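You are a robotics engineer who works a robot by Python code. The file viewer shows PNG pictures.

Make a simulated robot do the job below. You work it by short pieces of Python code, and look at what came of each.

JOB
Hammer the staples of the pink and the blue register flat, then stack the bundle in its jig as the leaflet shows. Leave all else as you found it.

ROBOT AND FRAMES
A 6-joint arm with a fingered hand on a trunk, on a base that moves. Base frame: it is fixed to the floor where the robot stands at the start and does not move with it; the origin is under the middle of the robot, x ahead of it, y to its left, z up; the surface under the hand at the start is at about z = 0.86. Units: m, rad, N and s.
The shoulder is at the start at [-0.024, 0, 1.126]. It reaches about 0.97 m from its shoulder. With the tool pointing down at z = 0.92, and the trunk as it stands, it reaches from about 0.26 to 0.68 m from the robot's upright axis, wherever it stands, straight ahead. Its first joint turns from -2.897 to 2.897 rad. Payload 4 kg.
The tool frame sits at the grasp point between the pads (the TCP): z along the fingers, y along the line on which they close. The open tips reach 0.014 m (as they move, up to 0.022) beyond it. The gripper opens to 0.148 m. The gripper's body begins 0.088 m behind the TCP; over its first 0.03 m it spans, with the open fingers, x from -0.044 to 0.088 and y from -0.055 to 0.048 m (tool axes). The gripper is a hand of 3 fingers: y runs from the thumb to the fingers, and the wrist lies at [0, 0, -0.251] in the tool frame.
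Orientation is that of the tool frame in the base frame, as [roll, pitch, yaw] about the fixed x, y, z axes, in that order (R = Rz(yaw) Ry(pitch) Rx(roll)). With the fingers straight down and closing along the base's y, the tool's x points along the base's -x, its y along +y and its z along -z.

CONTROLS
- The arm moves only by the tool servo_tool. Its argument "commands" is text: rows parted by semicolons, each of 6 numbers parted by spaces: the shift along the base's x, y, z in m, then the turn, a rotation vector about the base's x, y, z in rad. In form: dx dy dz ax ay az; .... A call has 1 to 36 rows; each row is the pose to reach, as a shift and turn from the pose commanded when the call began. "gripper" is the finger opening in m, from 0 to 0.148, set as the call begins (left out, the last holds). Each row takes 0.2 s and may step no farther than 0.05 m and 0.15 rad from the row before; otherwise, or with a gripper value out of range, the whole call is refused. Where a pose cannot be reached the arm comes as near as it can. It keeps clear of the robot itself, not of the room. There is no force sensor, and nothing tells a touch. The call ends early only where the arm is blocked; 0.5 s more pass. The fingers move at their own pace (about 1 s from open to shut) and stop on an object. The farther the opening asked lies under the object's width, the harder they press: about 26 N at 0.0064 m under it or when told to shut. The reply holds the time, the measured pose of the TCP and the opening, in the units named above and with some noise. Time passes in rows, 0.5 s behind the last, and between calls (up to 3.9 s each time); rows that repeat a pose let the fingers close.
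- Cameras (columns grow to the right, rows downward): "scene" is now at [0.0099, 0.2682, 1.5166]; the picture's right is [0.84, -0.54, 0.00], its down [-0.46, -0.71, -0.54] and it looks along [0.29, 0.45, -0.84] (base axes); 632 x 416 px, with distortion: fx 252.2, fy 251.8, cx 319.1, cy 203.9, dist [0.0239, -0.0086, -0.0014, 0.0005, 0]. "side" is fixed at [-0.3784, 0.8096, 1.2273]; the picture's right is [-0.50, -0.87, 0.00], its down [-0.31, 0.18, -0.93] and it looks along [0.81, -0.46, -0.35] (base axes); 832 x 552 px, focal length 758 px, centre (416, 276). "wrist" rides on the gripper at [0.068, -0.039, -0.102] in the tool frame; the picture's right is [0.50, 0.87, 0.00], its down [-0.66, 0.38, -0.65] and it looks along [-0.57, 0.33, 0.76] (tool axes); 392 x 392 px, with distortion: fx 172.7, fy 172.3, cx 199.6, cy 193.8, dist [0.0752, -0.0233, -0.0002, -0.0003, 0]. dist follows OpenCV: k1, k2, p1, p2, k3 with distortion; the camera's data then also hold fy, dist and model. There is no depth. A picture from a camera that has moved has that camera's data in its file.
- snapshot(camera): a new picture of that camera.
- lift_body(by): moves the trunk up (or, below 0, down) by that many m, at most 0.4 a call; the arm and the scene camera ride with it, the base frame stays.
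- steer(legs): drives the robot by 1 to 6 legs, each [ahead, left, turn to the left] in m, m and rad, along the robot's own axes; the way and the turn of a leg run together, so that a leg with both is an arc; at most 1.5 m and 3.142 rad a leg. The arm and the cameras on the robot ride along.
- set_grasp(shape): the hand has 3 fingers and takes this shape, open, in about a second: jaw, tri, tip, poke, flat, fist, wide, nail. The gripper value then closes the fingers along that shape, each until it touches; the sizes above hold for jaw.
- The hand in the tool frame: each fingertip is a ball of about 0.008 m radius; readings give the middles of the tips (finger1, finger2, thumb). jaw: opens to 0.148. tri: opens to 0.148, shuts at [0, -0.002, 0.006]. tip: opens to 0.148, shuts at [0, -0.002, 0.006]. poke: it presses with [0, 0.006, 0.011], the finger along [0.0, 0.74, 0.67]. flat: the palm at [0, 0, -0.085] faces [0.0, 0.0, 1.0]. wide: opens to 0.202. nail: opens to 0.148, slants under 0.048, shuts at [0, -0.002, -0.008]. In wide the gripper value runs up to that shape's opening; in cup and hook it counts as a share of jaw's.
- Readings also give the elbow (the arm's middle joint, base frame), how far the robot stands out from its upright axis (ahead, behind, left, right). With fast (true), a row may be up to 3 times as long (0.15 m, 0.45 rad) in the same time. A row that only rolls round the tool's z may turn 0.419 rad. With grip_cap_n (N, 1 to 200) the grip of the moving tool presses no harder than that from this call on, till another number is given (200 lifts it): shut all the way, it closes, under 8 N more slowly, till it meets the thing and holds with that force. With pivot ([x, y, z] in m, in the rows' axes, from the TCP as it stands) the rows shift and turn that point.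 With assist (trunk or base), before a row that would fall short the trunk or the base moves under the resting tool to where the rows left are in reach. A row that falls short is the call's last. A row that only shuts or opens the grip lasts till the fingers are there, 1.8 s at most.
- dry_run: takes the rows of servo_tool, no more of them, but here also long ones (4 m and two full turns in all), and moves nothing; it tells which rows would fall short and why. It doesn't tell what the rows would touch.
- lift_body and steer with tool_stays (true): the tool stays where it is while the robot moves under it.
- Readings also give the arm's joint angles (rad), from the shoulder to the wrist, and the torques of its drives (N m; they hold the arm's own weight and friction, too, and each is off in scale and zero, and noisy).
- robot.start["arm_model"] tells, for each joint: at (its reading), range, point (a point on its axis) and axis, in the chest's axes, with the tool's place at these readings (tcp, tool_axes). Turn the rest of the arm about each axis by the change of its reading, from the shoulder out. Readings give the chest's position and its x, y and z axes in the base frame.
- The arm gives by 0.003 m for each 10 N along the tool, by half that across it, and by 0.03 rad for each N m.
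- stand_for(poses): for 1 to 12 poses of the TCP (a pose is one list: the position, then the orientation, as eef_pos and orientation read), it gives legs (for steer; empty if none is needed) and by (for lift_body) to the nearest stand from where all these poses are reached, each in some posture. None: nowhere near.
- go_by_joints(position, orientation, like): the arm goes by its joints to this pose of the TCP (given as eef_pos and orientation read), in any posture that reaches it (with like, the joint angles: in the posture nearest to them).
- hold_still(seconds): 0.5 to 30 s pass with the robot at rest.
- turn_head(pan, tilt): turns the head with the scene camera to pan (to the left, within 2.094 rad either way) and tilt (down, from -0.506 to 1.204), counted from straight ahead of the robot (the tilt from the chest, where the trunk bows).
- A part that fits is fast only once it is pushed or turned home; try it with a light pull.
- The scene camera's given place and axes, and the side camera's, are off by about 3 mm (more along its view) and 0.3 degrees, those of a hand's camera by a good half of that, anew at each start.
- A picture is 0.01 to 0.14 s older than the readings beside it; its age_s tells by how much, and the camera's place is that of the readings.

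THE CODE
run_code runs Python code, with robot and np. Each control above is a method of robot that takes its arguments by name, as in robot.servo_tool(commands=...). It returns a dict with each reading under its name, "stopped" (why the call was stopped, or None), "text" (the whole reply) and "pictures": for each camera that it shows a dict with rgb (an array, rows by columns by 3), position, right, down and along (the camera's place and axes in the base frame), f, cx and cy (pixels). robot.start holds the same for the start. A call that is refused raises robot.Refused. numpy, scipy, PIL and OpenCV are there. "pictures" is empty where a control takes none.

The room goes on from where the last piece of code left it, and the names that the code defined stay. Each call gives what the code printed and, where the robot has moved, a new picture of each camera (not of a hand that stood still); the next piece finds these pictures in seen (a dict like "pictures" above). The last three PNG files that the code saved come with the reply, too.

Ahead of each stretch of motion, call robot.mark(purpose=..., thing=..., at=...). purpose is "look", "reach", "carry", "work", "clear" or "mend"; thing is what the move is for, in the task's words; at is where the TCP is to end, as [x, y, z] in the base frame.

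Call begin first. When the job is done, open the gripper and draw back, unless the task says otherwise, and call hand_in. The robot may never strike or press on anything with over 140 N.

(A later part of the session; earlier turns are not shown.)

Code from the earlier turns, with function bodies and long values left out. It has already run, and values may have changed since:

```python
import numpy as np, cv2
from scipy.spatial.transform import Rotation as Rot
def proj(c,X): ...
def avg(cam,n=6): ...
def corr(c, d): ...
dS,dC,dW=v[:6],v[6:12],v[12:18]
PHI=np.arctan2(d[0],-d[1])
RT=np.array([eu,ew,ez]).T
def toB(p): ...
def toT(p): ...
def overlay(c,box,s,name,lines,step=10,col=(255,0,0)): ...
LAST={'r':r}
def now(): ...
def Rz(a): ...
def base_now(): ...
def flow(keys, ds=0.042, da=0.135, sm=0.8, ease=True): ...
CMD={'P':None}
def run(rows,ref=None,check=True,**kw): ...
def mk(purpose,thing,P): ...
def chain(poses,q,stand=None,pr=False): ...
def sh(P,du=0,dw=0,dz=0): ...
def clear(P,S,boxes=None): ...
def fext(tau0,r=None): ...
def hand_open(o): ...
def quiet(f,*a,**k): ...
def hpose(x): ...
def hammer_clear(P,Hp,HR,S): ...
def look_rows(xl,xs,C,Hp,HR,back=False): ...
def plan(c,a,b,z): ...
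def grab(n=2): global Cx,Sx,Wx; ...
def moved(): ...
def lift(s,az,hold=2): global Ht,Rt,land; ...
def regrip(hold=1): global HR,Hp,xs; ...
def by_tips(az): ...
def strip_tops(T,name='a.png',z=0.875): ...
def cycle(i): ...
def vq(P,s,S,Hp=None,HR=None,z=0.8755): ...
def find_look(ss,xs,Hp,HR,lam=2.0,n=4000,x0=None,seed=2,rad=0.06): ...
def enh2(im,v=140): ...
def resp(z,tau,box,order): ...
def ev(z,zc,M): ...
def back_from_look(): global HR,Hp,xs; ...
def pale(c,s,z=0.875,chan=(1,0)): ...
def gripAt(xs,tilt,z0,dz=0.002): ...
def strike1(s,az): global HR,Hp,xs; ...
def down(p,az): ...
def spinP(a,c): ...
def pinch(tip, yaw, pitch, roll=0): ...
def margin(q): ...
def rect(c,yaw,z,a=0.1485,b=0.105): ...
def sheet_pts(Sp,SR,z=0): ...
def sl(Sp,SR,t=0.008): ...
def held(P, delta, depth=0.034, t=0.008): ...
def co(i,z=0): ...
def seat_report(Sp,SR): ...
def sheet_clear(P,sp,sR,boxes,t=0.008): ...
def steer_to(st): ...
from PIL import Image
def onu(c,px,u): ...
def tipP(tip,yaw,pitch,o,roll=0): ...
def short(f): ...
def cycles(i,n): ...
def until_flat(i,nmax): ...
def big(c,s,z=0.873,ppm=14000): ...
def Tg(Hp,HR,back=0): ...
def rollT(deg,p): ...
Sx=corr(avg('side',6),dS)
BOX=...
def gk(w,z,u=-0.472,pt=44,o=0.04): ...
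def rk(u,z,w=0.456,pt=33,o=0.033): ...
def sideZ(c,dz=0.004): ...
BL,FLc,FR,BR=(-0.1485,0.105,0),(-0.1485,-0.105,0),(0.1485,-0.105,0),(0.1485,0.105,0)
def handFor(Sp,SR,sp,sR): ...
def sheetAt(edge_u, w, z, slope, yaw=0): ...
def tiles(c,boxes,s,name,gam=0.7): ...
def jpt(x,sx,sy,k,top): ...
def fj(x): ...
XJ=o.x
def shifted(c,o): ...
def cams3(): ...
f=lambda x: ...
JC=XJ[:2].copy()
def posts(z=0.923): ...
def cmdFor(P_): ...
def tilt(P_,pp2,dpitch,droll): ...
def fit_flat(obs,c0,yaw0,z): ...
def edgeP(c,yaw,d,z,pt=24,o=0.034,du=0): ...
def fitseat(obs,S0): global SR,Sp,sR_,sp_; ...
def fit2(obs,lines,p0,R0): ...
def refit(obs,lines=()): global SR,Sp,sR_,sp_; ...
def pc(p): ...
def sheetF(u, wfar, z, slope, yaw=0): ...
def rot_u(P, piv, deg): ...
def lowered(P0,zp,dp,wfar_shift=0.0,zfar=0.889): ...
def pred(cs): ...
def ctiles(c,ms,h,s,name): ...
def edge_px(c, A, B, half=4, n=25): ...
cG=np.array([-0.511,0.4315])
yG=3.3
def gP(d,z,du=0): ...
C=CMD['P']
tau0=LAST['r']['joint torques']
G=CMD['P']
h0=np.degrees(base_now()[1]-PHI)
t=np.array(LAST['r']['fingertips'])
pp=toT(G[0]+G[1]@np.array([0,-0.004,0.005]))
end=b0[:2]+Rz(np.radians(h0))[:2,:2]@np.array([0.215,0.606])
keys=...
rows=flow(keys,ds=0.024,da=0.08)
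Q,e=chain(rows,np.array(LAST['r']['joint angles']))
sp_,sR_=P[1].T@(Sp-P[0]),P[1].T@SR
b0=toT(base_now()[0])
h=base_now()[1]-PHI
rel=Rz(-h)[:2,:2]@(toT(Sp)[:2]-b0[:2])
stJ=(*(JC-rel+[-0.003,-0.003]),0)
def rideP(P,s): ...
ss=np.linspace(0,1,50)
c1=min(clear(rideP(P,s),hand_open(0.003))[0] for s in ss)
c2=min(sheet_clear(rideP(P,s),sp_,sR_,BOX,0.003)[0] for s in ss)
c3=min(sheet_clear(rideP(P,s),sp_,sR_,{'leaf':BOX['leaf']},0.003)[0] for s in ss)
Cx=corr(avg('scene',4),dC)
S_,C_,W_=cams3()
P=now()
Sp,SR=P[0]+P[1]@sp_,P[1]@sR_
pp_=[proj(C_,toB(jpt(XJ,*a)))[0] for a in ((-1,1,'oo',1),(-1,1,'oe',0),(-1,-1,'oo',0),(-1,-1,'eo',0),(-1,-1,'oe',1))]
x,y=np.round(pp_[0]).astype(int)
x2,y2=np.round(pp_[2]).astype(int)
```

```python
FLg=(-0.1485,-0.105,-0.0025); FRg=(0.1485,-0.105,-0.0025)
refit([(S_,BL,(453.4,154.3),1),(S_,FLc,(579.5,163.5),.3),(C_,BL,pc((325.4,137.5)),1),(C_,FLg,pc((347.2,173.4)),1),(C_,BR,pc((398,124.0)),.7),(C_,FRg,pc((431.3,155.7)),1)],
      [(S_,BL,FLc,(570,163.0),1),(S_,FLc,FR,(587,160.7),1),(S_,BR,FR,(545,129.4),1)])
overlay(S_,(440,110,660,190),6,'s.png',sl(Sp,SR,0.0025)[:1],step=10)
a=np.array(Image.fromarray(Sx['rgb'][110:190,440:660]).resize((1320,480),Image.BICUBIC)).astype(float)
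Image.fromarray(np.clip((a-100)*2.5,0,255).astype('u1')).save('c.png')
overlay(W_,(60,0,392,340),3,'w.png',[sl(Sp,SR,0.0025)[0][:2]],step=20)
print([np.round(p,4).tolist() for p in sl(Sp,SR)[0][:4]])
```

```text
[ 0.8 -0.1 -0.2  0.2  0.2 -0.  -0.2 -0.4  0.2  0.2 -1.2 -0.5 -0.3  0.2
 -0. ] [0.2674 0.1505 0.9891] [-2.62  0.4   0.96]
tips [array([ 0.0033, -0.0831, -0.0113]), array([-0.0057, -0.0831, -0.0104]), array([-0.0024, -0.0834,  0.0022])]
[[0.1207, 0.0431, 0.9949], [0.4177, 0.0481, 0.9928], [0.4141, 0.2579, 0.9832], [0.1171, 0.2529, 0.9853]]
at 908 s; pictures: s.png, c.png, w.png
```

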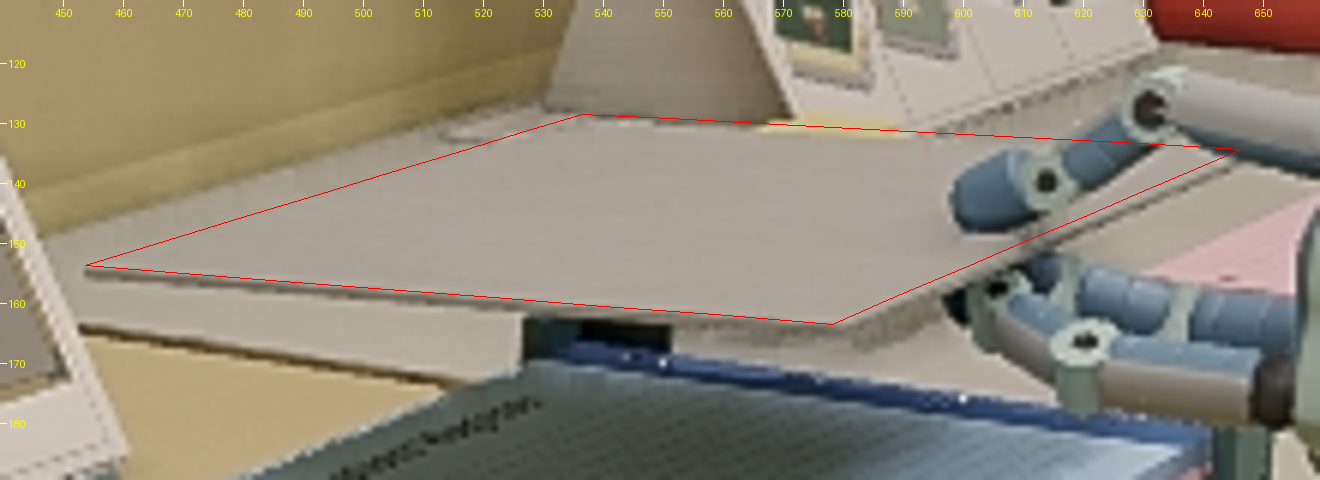

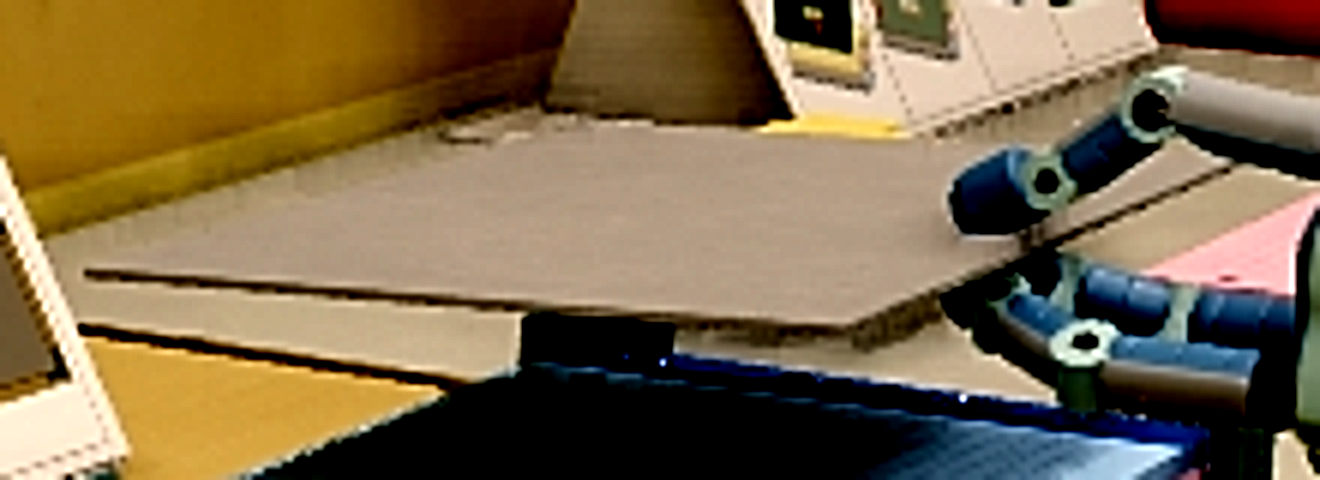

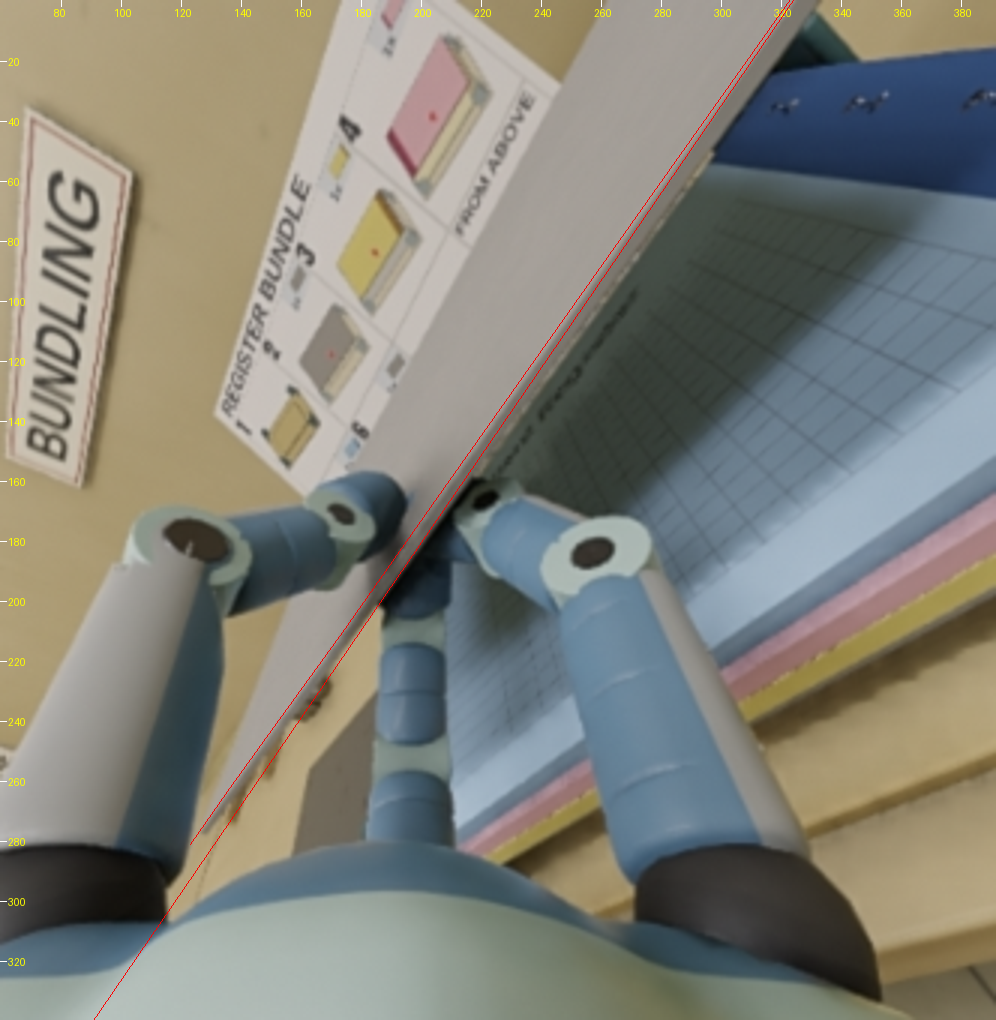

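```python
grab(8); Cx=corr(avg('scene',8),dC); S_,C_,W_=cams3()
def sub_edge(c,A,B,s0,s1,half=3.0,n=14,chan=None):
    # profile across the projected line between fractions s0..s1
    A,B=np.array(A),np.array(B); P=proj(c,np.linspace(A+(B-A)*s0,A+(B-A)*s1,n)); d=P[-1]-P[0]; d/=np.linalg.norm(d); nn=np.array([-d[1],d[0]])
    os_=np.arange(-half,half+.01,0.5); im=c['rgb'].astype('f4'); out=[]
    for o in os_:
        Q=(P+o*nn).astype('f4'); out.append(cv2.remap(im,Q[None,:,0],Q[None,:,1],cv2.INTER_LINEAR)[0].mean(0))
    return P[n//2].round(1),nn.round(2),os_,np.array(out)
K={k:Sp+SR@np.array(m) for k,m in (('BL',BL),('FL',FLc),('FR',FR),('BR',BR))}
for c,cn,a,b,s0,s1 in ((C_,'C','BL','FL',0.15,0.3),(C_,'C','BL','FL',0.7,0.95),(C_,'C','BR','FR',0.1,0.4),(C_,'C','BL','BR',0.7,0.95),(C_,'C','BL','BR',0.1,0.25),(C_,'C','FL','FR',0.05,0.25),(C_,'C','FL','FR',0.88,0.98),(S_,'S','BL','FL',0.1,0.5),(S_,'S','FL','FR',0.65,0.9),(S_,'S','BR','FR',0.3,0.5)):
    p,nn,o,pr=sub_edge(c,K[a],K[b],s0,s1); print(cn,a,b,s0,s1,p,nn); print('   R',pr[:,0].round().astype(int),'\n   B',pr[:,2].round().astype(int))
```

```text
C BL FL 0.15 0.3 [330.6 144.5] [-0.85  0.52]
   R [135 135 135 135 136 136 136 134 136 141 147 150 150] 
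   B [128 127 127 127 127 125 121 115 111 111 112 112 111]
C BL FL 0.7 0.95 [343.7 165.7] [-0.85  0.52]
   R [138 138 138 137 137 136 131 124 119 117 117 117 117] 
   B [130 131 131 131 132 133 132 131 132 137 142 145 148]
C BR FR 0.1 0.4 [406.5 131.2] [-0.69  0.73]
   R [ 72  75  85 105 127 144 148 147 144 142 140 139 139] 
   B [ 32  33  42  61  85 103 112 116 119 122 126 128 130]
C BL BR 0.7 0.95 [387.5 126.2] [0.18 0.98]
   R [148 148 147 147 146 145 143 140 139 138 137 137 137] 
   B [101 102 102 104 106 110 114 118 122 125 127 128 128]
C BL BR 0.1 0.25 [340.  134.9] [0.18 0.98]
   R [168 168 169 169 169 165 156 144 137 134 135 135 135] 
   B [162 162 162 162 162 158 149 137 129 127 127 127 127]
C FL FR 0.05 0.25 [361.6 169.3] [0.21 0.98]
   R [138 138 138 138 139 138 133 119 102  91  87  87  88] 
   B [131 131 131 132 133 134 131 122 109 104 106 109 113]
C FL FR 0.88 0.98 [425.8 155.6] [0.21 0.98]
   R [132 133 134 136 139 139 138 134 132 139 146 149 149] 
   B [117 119 122 124 127 126 122 113 106 107 109 109 107]
S BL FL 0.1 0.5 [490.8 157.1] [-0.08  1.  ]
   R [170 170 171 173 175 169 147 122 117 138 168 182 181] 
   B [151 151 152 153 155 147 124  99  93 114 143 157 156]
S FL FR 0.65 0.9 [634.4 140.3] [0.39 0.92]
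   R [171 174 173 173 174 175 173 160 140 134 150 171 178] 
   B [154 155 155 155 155 157 154 141 121 114 129 148 155]
S BR FR 0.3 0.5 [579.7 131.3] [-0.05  1.  ]
   R [181 181 180 184 193 200 201 194 180 172 172 172 172] 
   B [150 143 134 131 135 141 147 146 141 141 146 150 152]
at 908 s; pictures: none, as the robot has not moved
```

```python
refit([(S_,BL,(453.4,154.3),1),(C_,BL,pc((325.6,137.7)),1),(C_,BR,pc((398,124.0)),1)],
      [(S_,BL,FLc,(490.8,157.1),1),(S_,BL,FLc,(570,163.0),1),(S_,(-0.1485,-0.1068,0),(0.1485,-0.1068,0),(634.6,140.8),1),(S_,BR,FR,(579.65,132.2),1),
       (C_,BL,FLc,pc((330.6-0.85*0.8,144.5+0.52*0.8)),1),(C_,BL,FLc,pc((343.7-0.85*0.5,165.7+0.52*0.5)),1),(C_,BR,FR,pc((406.5-0.35,131.2+0.36)),1),
       (C_,BL,BR,pc((387.5,126.25)),1),(C_,BL,BR,pc((340,135.1)),1),(C_,(-0.1485,-0.1068,0),(0.1485,-0.1068,0),pc((361.7,169.9)),1),(C_,(-0.1485,-0.1068,0),(0.1485,-0.1068,0),pc((425.9,156.2)),1),(C_,BR,FR,pc((431.2,155.0)),.5)])
e=np.degrees(Rot.from_matrix(RT.T@SR).as_euler('xyz'))
assert abs(e[1])<2 and abs(e[2])<2 and np.abs(toT(Sp)[:2]-[0.2674,0.1505]).max()<0.005
C=CMD['P']; HV=handFor(*sheetF(JC[0],0.2532,0.933,7),sp_,sR_)
print(toT(HV[0]),(RT.T@HV[1][:,2]).round(3),clear(HV,hand_open(0.003)))
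run(flow([C,HV],ds=0.016),C); grab(6); Cx=corr(avg('scene',6),dC); S_,C_,W_=cams3()
Sp,SR=HV[0]+HV[1]@sp_,HV[1]@sR_
pred([(S_,'S BL',BL),(S_,'S FLc',(-0.1485,-0.1068,0)),(S_,'S BR',BR),(C_,'C BL',BL),(C_,'C FLb',(-0.1485,-0.1068,-0.0025)),(C_,'C BR',BR),(C_,'C FR',(0.1485,-0.1068,0))])
ctiles(S_,[BL,FLc,BR],12,18,'s.png'); ctiles(C_,[BL,FLc,BR,FR],9,18,'c.png')
overlay(S_,(430,130,670,270),5,'w.png',posts()+sl(Sp,SR)[:1],step=10)
```

```text
[ 0.4  0.  -0.1 -0.3 -0.1  0.4 -0.1 -0.2 -0.   0.1  0.2 -0.  -0.3 -0.
  0.3  0.4  0.3 -0.2] [0.2674 0.1517 0.9883] [-2.67  0.67  1.16]
tips [array([ 0.003 , -0.0843, -0.0107]), array([-0.006 , -0.0844, -0.0099]), array([-0.0027, -0.0846,  0.0028])]
[0.26257374 0.0589843  0.94946656] [ 0.013  0.998 -0.059] [(0.0142, 'stack', 8), (0.0502, 'jigbase', 9)]
t 909.3 stopped None | TCP [0.2624 0.0582 0.9486] z [ 0.014  0.998 -0.057] y [ 0.015 -0.057 -0.998] | grip 0.0023 [[0.005, 0.0038, 0.0053], [-0.004, 0.0028, 0.0052], [-0.0005, -0.0098, 0.0058]]
  base [ 0.053 -0.542] 0.009 q [0.487, 0.871, 0.0, 1.997, 2.674, 1.401, 0.11] tau [1.18, -20.29, -0.24, -4.48, 0.04, 1.35, -0.03] chest z 1.1274
S BL [453.3 186.5]
S FLc [575.7 189.2]
S BR [537.6 155.7]
C BL [325.6 149.1]
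C FLb [345.3 181.7]
C BR [396.3 136. ]
C FR [427.3 163.6]
at 909 s; pictures: scene, wrist, side, s.png, c.png, w.png
```

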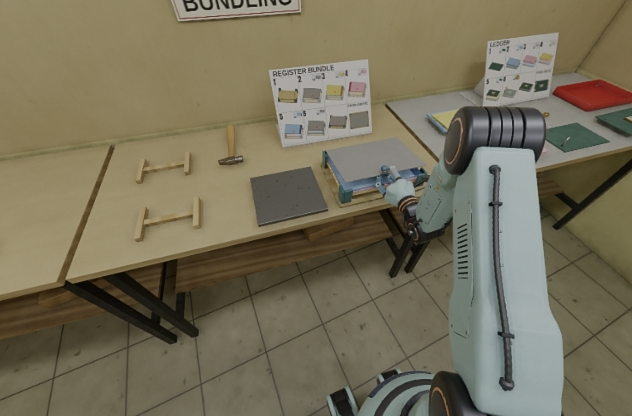

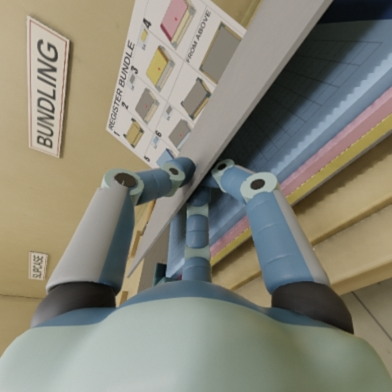

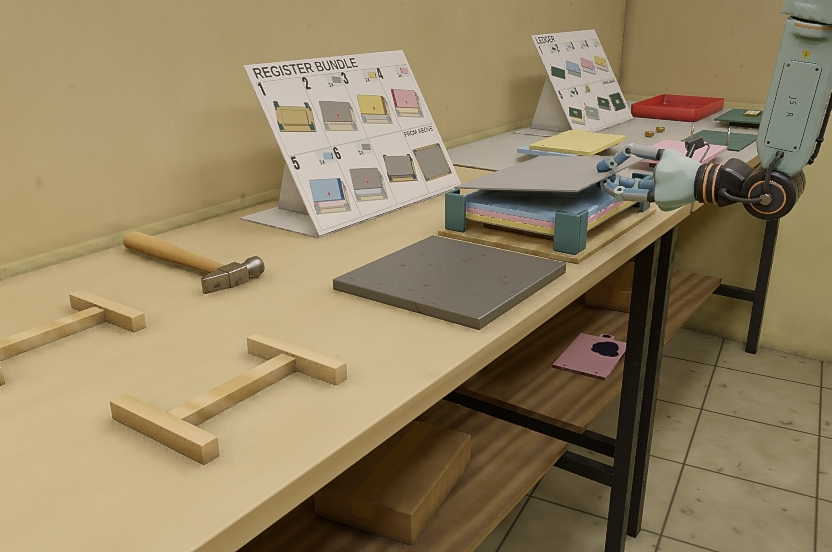

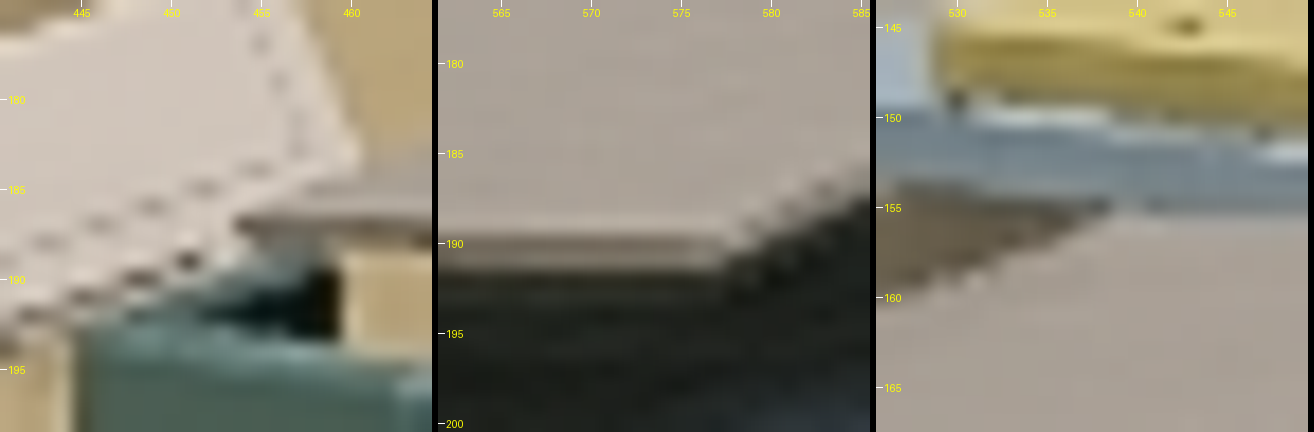

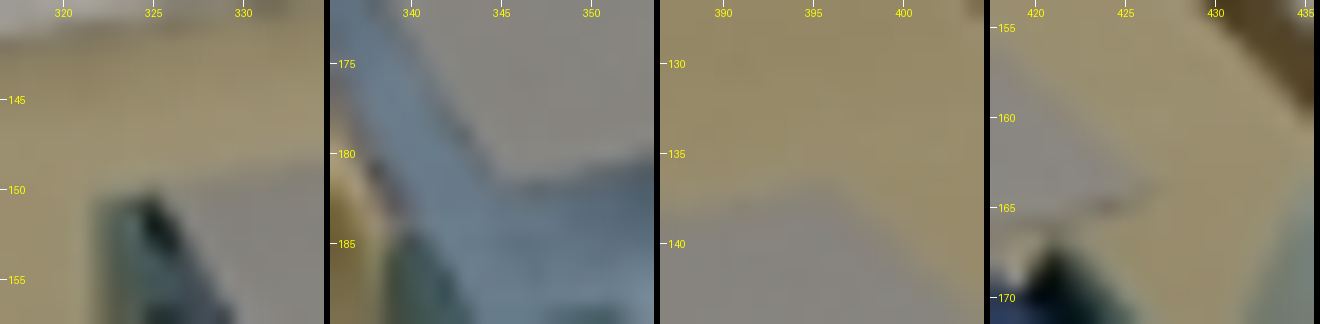

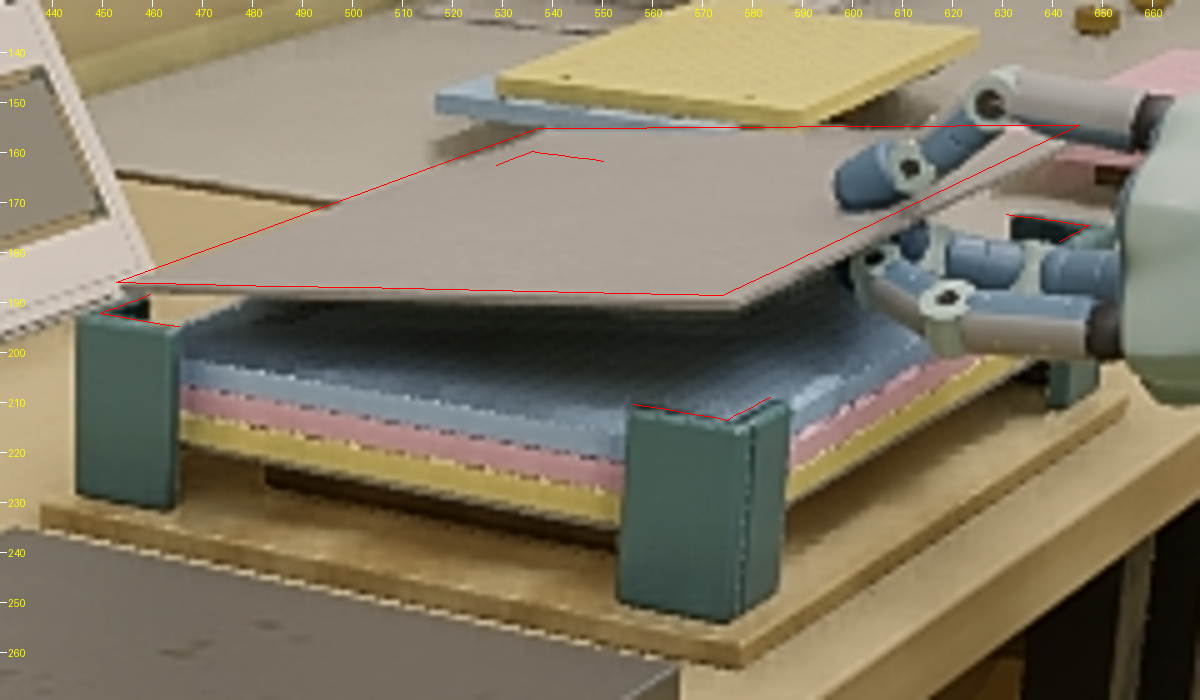

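```python
C=CMD['P']
def loweredG(P0,zp,dp,wfar,zfar):
    pp=toT(P0[0]+P0[1]@np.array([0,-0.004,0.005]))
    Sp,SR=P0[0]+P0[1]@sp_,P0[1]@sR_
    far=toT(Sp+SR@np.array([0,0.105,-0.00125]))
    L=np.hypot(far[1]-pp[1],far[2]-pp[2])
    w=wfar-np.sqrt(L**2-(zp-zfar)**2)
    return sh(rot_u(P0,pp,dp),0,w-pp[1],zp-pp[2])
rows=[handFor(*sheetF(JC[0],0.2532,z,s),sp_,sR_) for z,s in ((0.928,7.8),(0.921,9),(0.914,10.2))]
P0=rows[-1]; z0=toT(P0[0]+P0[1]@np.array([0,-0.004,0.005]))[2]; print(z0)
rows+=[loweredG(P0,z0+(0.934-z0)*s,15*s,0.2532+0.001*s,0.9105) for s in (0.25,0.55,0.82,1.0)]
print([toT(p[0]).round(4).tolist() for p in rows]); print((RT.T@rows[-1][1][:,2]).round(3),[clear(p,hand_open(0.003))[0][0] for p in rows])
tau0=LAST['r']['joint torques']
mk('carry','grey board',rows[-1])
r=run(rows,C); print(fext(tau0))
grab(3); S_,C_,W_=cams3()
overlay(S_,(430,140,680,260),5,'a.png',posts())
overlay(C_,(305,120,445,215),8,'b.png',posts())
Image.fromarray(Wx['rgb']).resize((980,980),Image.BICUBIC).save('c.png')
```

```text
0.9446846733721133
[[0.2626, 0.0592, 0.9472], [0.2626, 0.0597, 0.9442], [0.2626, 0.0602, 0.9413], [0.2626, 0.0604, 0.939], [0.2626, 0.06, 0.9362], [0.2626, 0.0597, 0.9338], [0.2626, 0.0595, 0.9321]]
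[ 0.013  0.93  -0.367] [0.0122, 0.0096, 0.0071, 0.0062, 0.0054, 0.0048, 0.0045]
t 911.7 stopped None | TCP [0.2621 0.0602 0.9314] z [ 0.014  0.931 -0.365] y [ 0.018 -0.366 -0.931] | grip 0.0024 [[0.0057, 0.0039, 0.0057], [-0.0046, 0.0041, 0.0043], [-0.0003, -0.0092, 0.0053]]
  base [ 0.053 -0.542] 0.009 q [0.476, 0.728, 0.0, 2.005, 2.602, 0.97, 0.194] tau [1.28, -18.45, -0.15, -5.12, 0.16, 0.93, -0.07] chest z 1.1273
[-1.8 -4.8  4.2]
at 912 s; pictures: scene, wrist, side, a.png, b.png, c.png
```

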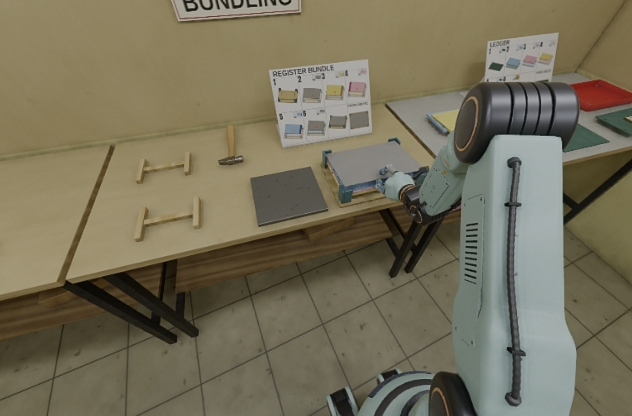

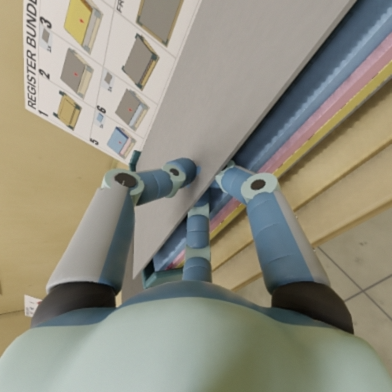

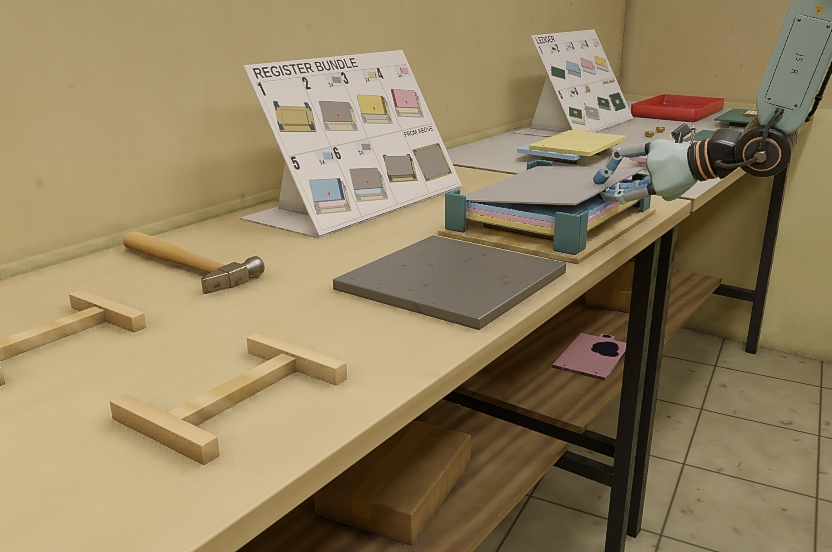

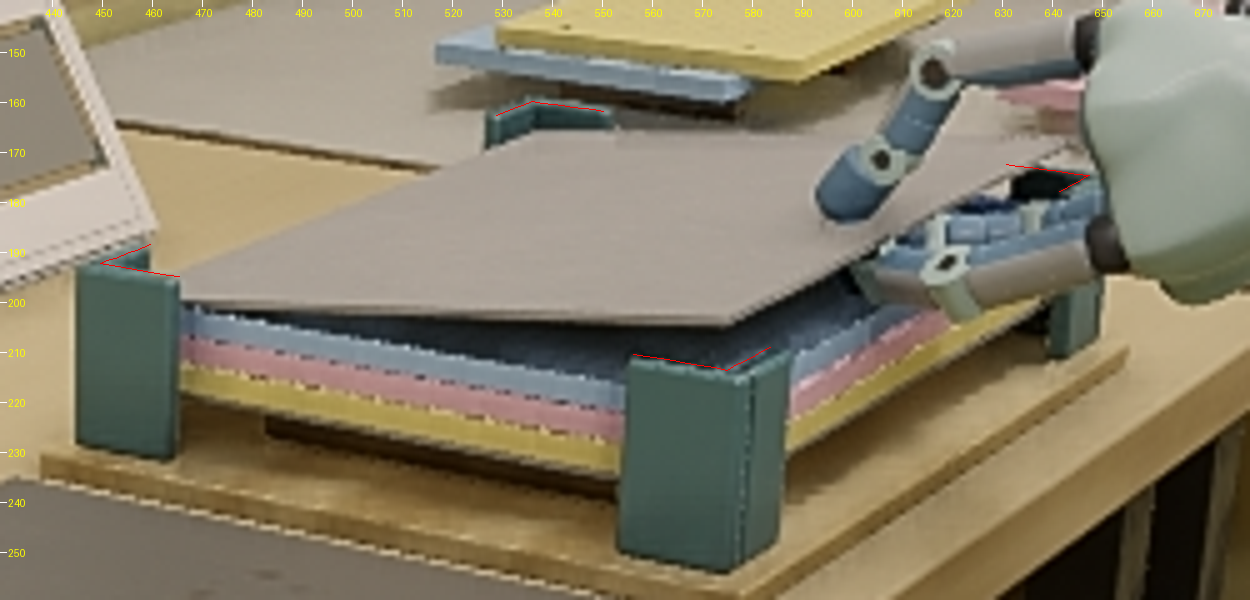

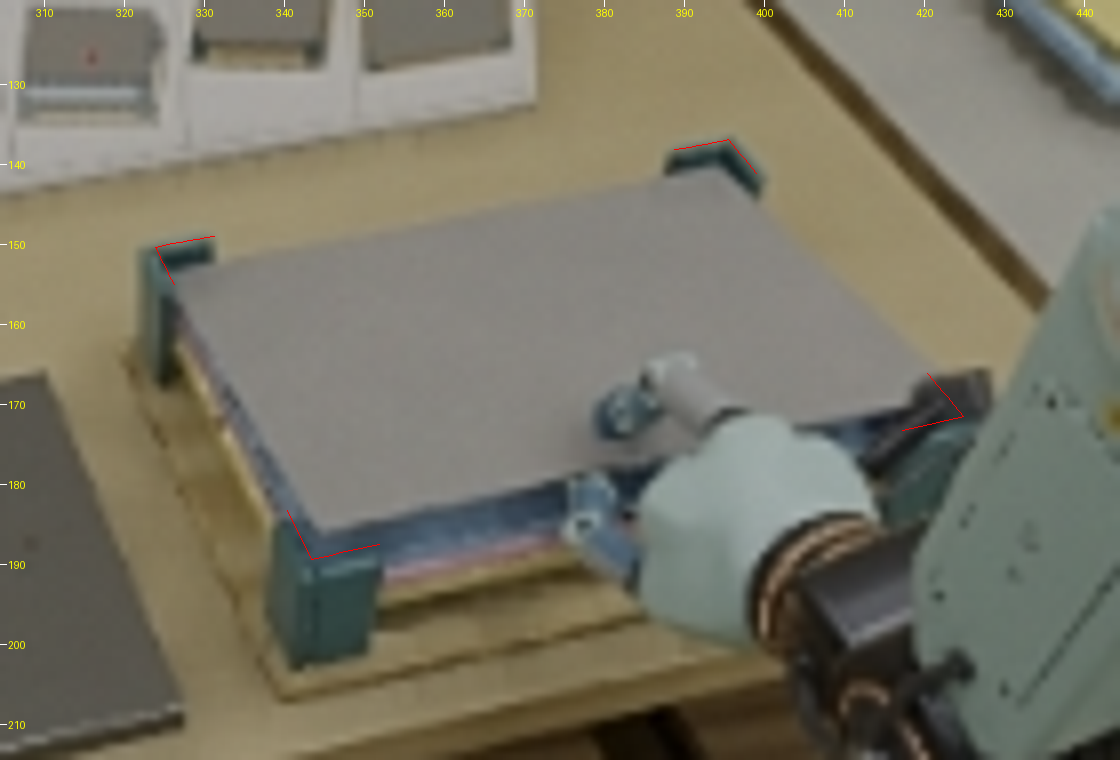

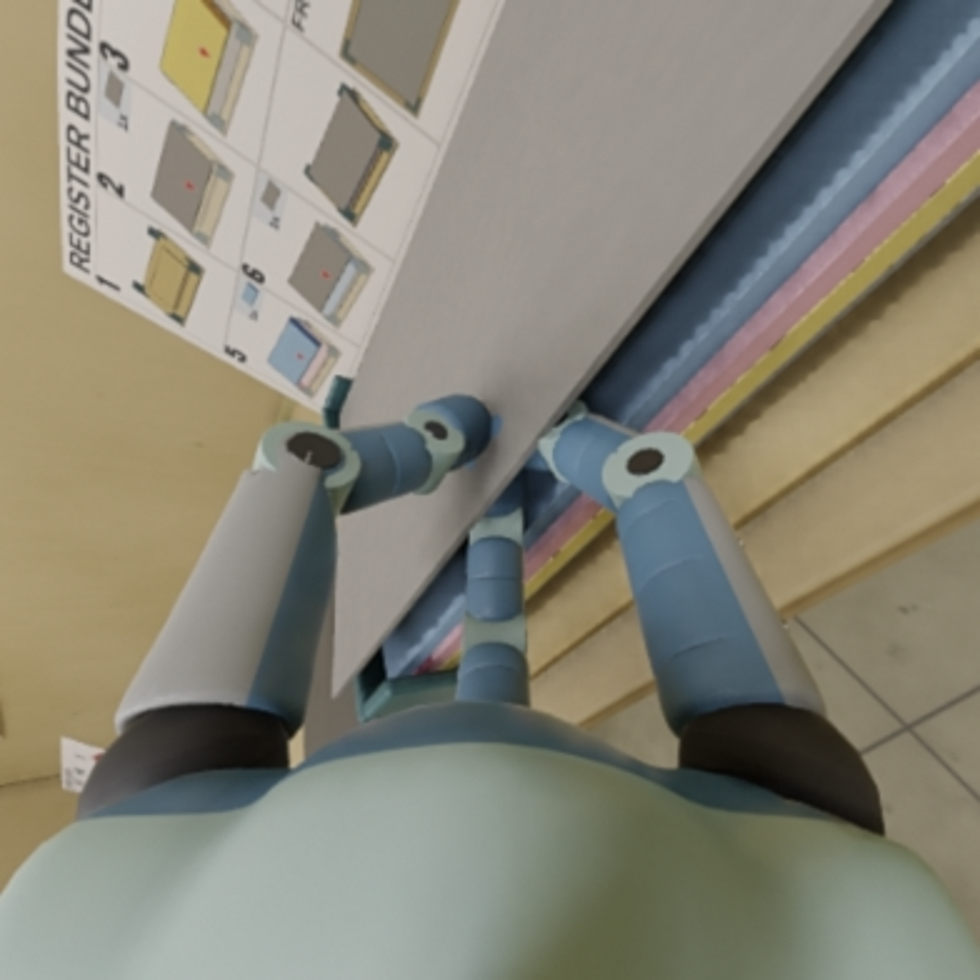

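```python
C=CMD['P']; oR=0.026
bl=toT(C[0]+C[1]@np.array([0,0.0105,0.006])); print(bl)
def rP(w,z,pt): return tipP([bl[0],w,z],0,pt,oR)
rows=[rP(bl[1],0.9215,24),rP(bl[1]-0.0005,0.9215,29),rP(bl[1]-0.0015,0.9208,34),rP(bl[1]-0.004,0.9202,38),rP(bl[1]-0.009,0.9198,40)]
Q,e=chain(rows+[rP(0.03,0.915,45)],np.array(LAST['r']['joint angles'])); print(e,Q[-1].round(2),[clear(p,hand_open(oR))[0][0] for p in rows])
tau0=LAST['r']['joint torques']
mk('clear','grey board',rP(0.02,0.915,42))
run(rows,C,gripper=oR); print(fext(tau0))
grab(3); S_,C_,W_=cams3()
overlay(S_,(430,140,680,260),5,'a.png',posts())
overlay(C_,(305,120,445,215),8,'b.png',posts())
Image.fromarray(Wx['rgb']).resize((980,980),Image.BICUBIC).save('c.png')
```

```text
[0.26282891 0.06121207 0.92014984]
9.246600928413462e-07 [0.47 0.57 0.   1.95 2.14 0.43 0.67] [0.003, 0.003, 0.0023, 0.0017, 0.0013]
t 913.2 stopped None | TCP [0.2629 0.0544 0.9323] z [-0.001  0.771 -0.637] y [-0.001 -0.637 -0.771] | grip 0.027 [[0.0194, 0.0109, 0.0055], [-0.0196, 0.0111, 0.0064], [-0.0006, -0.021, 0.0058]]
  base [ 0.053 -0.542] 0.009 q [0.461, 0.609, 0.0, 1.922, 2.283, 0.511, 0.541] tau [1.35, -18.72, -0.22, -5.81, 0.04, 0.62, -0.01] chest z 1.1274
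[-0.6 -1.3  0.1]
at 913 s; pictures: scene, wrist, side, a.png, b.png, c.png
```

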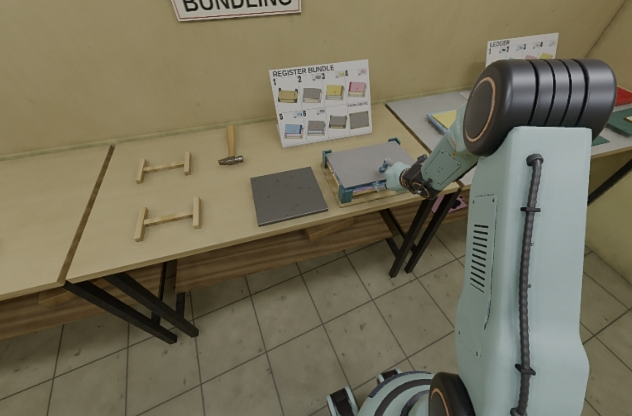

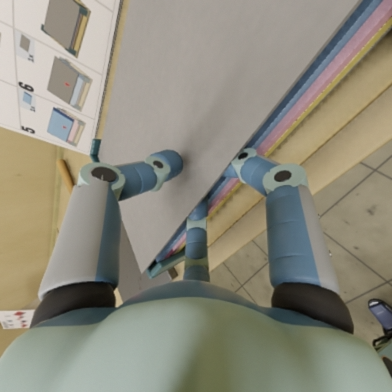

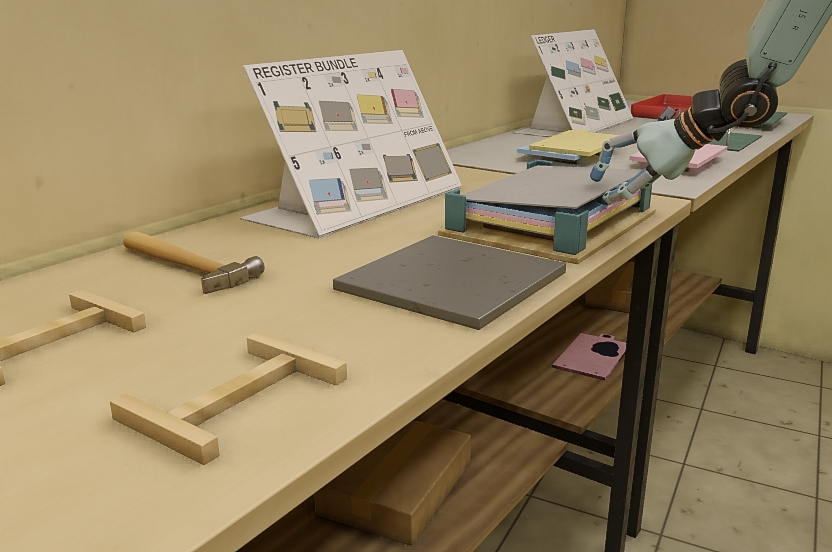

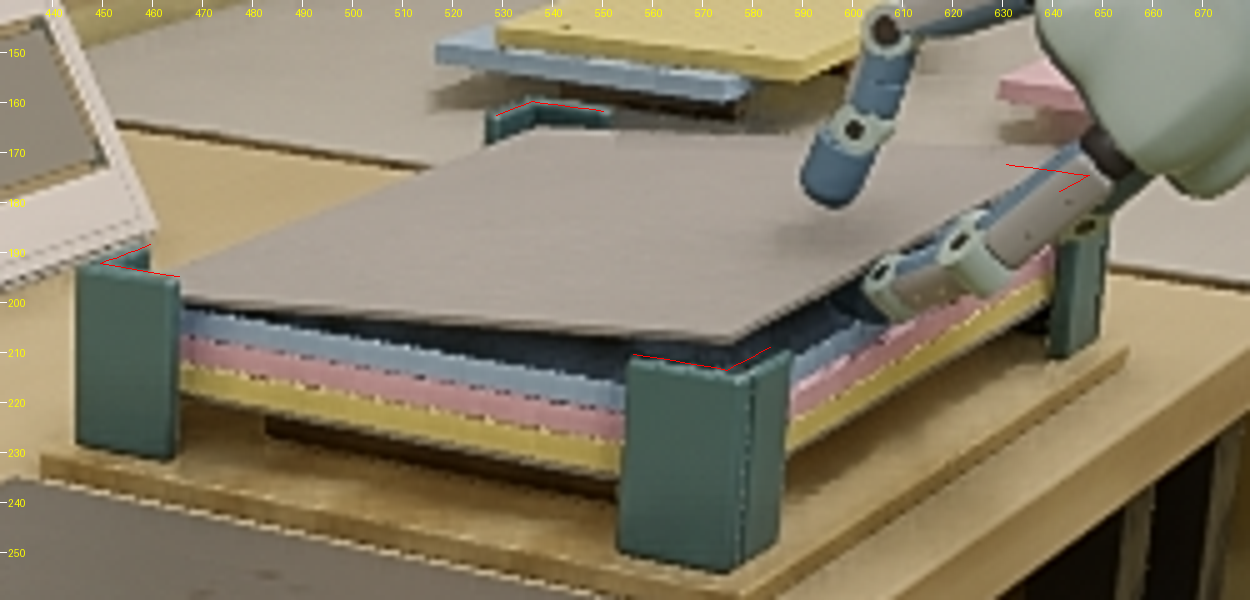

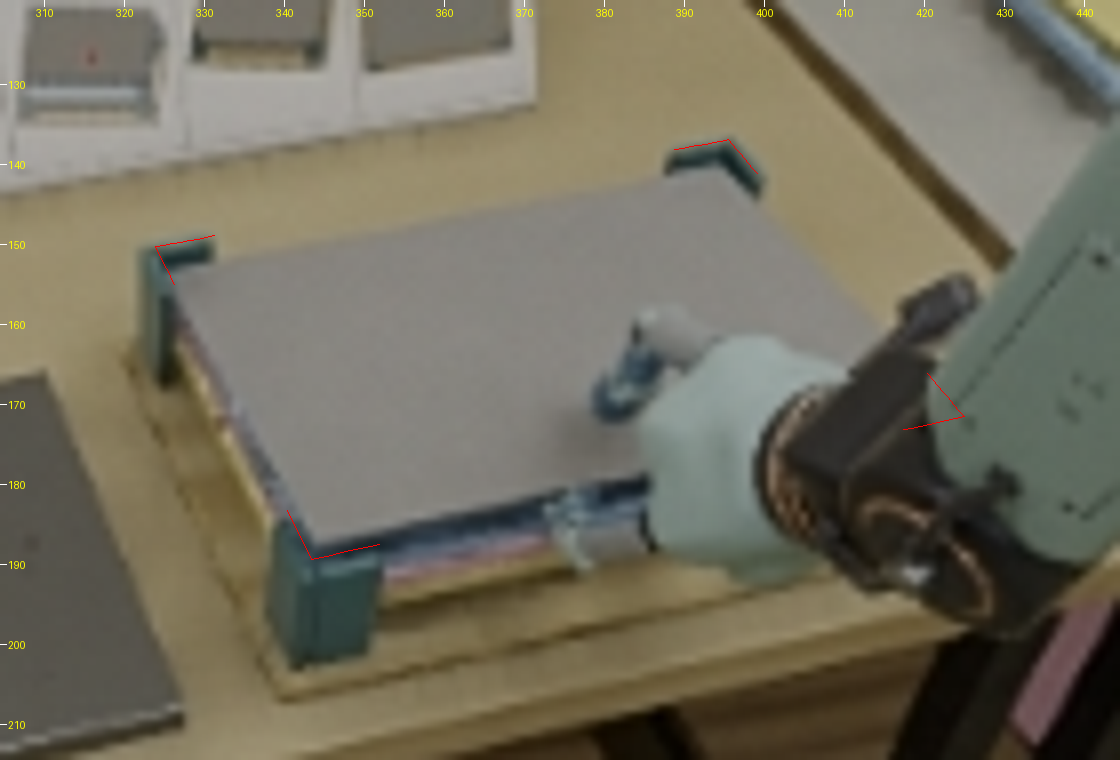

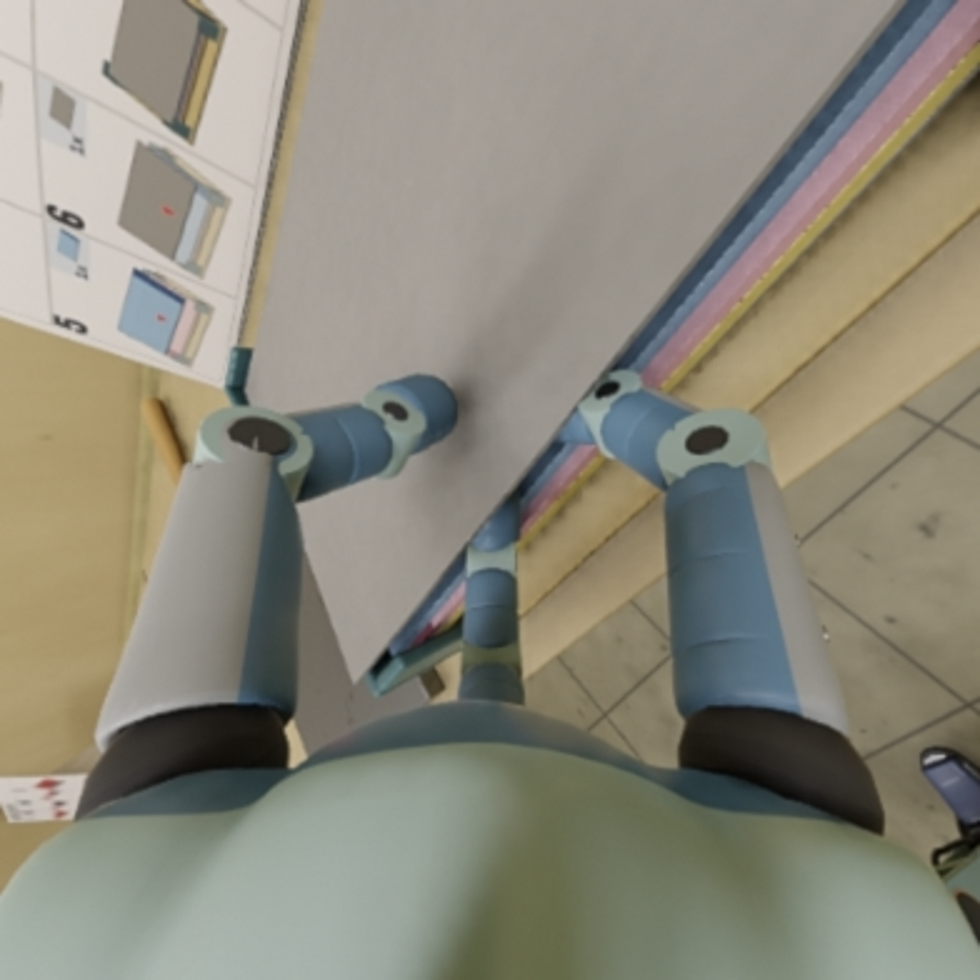

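```python
tiles(Sx,[(563,196,593,222)],24,'p.png',1)
for du,dw in ((0,0),(0.0025,0),(0.0025,0.002),(0.0025,0.004)): print(du,dw,proj(S_,toB([JC[0]-0.152+du,JC[1]-0.109+dw,0.9325]))[0].round(1))
C=CMD['P']
rows=[rP(bl[1]-0.0125,0.9194,42),rP(bl[1]-0.0165,0.919,44),rP(bl[1]-0.021,0.9185,45),rP(bl[1]-0.026,0.917,45),rP(bl[1]-0.033,0.916,45),rP(bl[1]-0.04,0.917,45)]
print([clear(p,hand_open(oR))[0][0] for p in rows])
run(rows,C)
grab(3); S_,C_,W_=cams3()
overlay(S_,(430,140,680,260),5,'a.png',posts())
overlay(C_,(305,120,445,215),8,'b.png',posts())
```

```text
0 0 [576.  207.7]
0.0025 0 [576.7 207.4]
0.0025 0.002 [575.5 207.2]
0.0025 0.004 [574.2 206.9]
[0.0009, 0.0005, 0.0003, 0.0015, 0.0067, 0.0135]
t 914.9 stopped None | TCP [0.2634 0.0246 0.93  ] z [-0.001  0.707 -0.708] y [-0.009 -0.708 -0.707] | grip 0.0267 [[0.0194, 0.0109, 0.0055], [-0.0181, 0.0104, 0.0058], [-0.0006, -0.021, 0.0058]]
  base [ 0.053 -0.542] 0.009 q [0.476, 0.56, 0.0, 1.969, 2.143, 0.44, 0.667] tau [1.31, -17.34, -0.11, -5.69, 0.14, 0.59, -0.02] chest z 1.1274
at 915 s; pictures: scene, wrist, side, p.png, a.png, b.png
```

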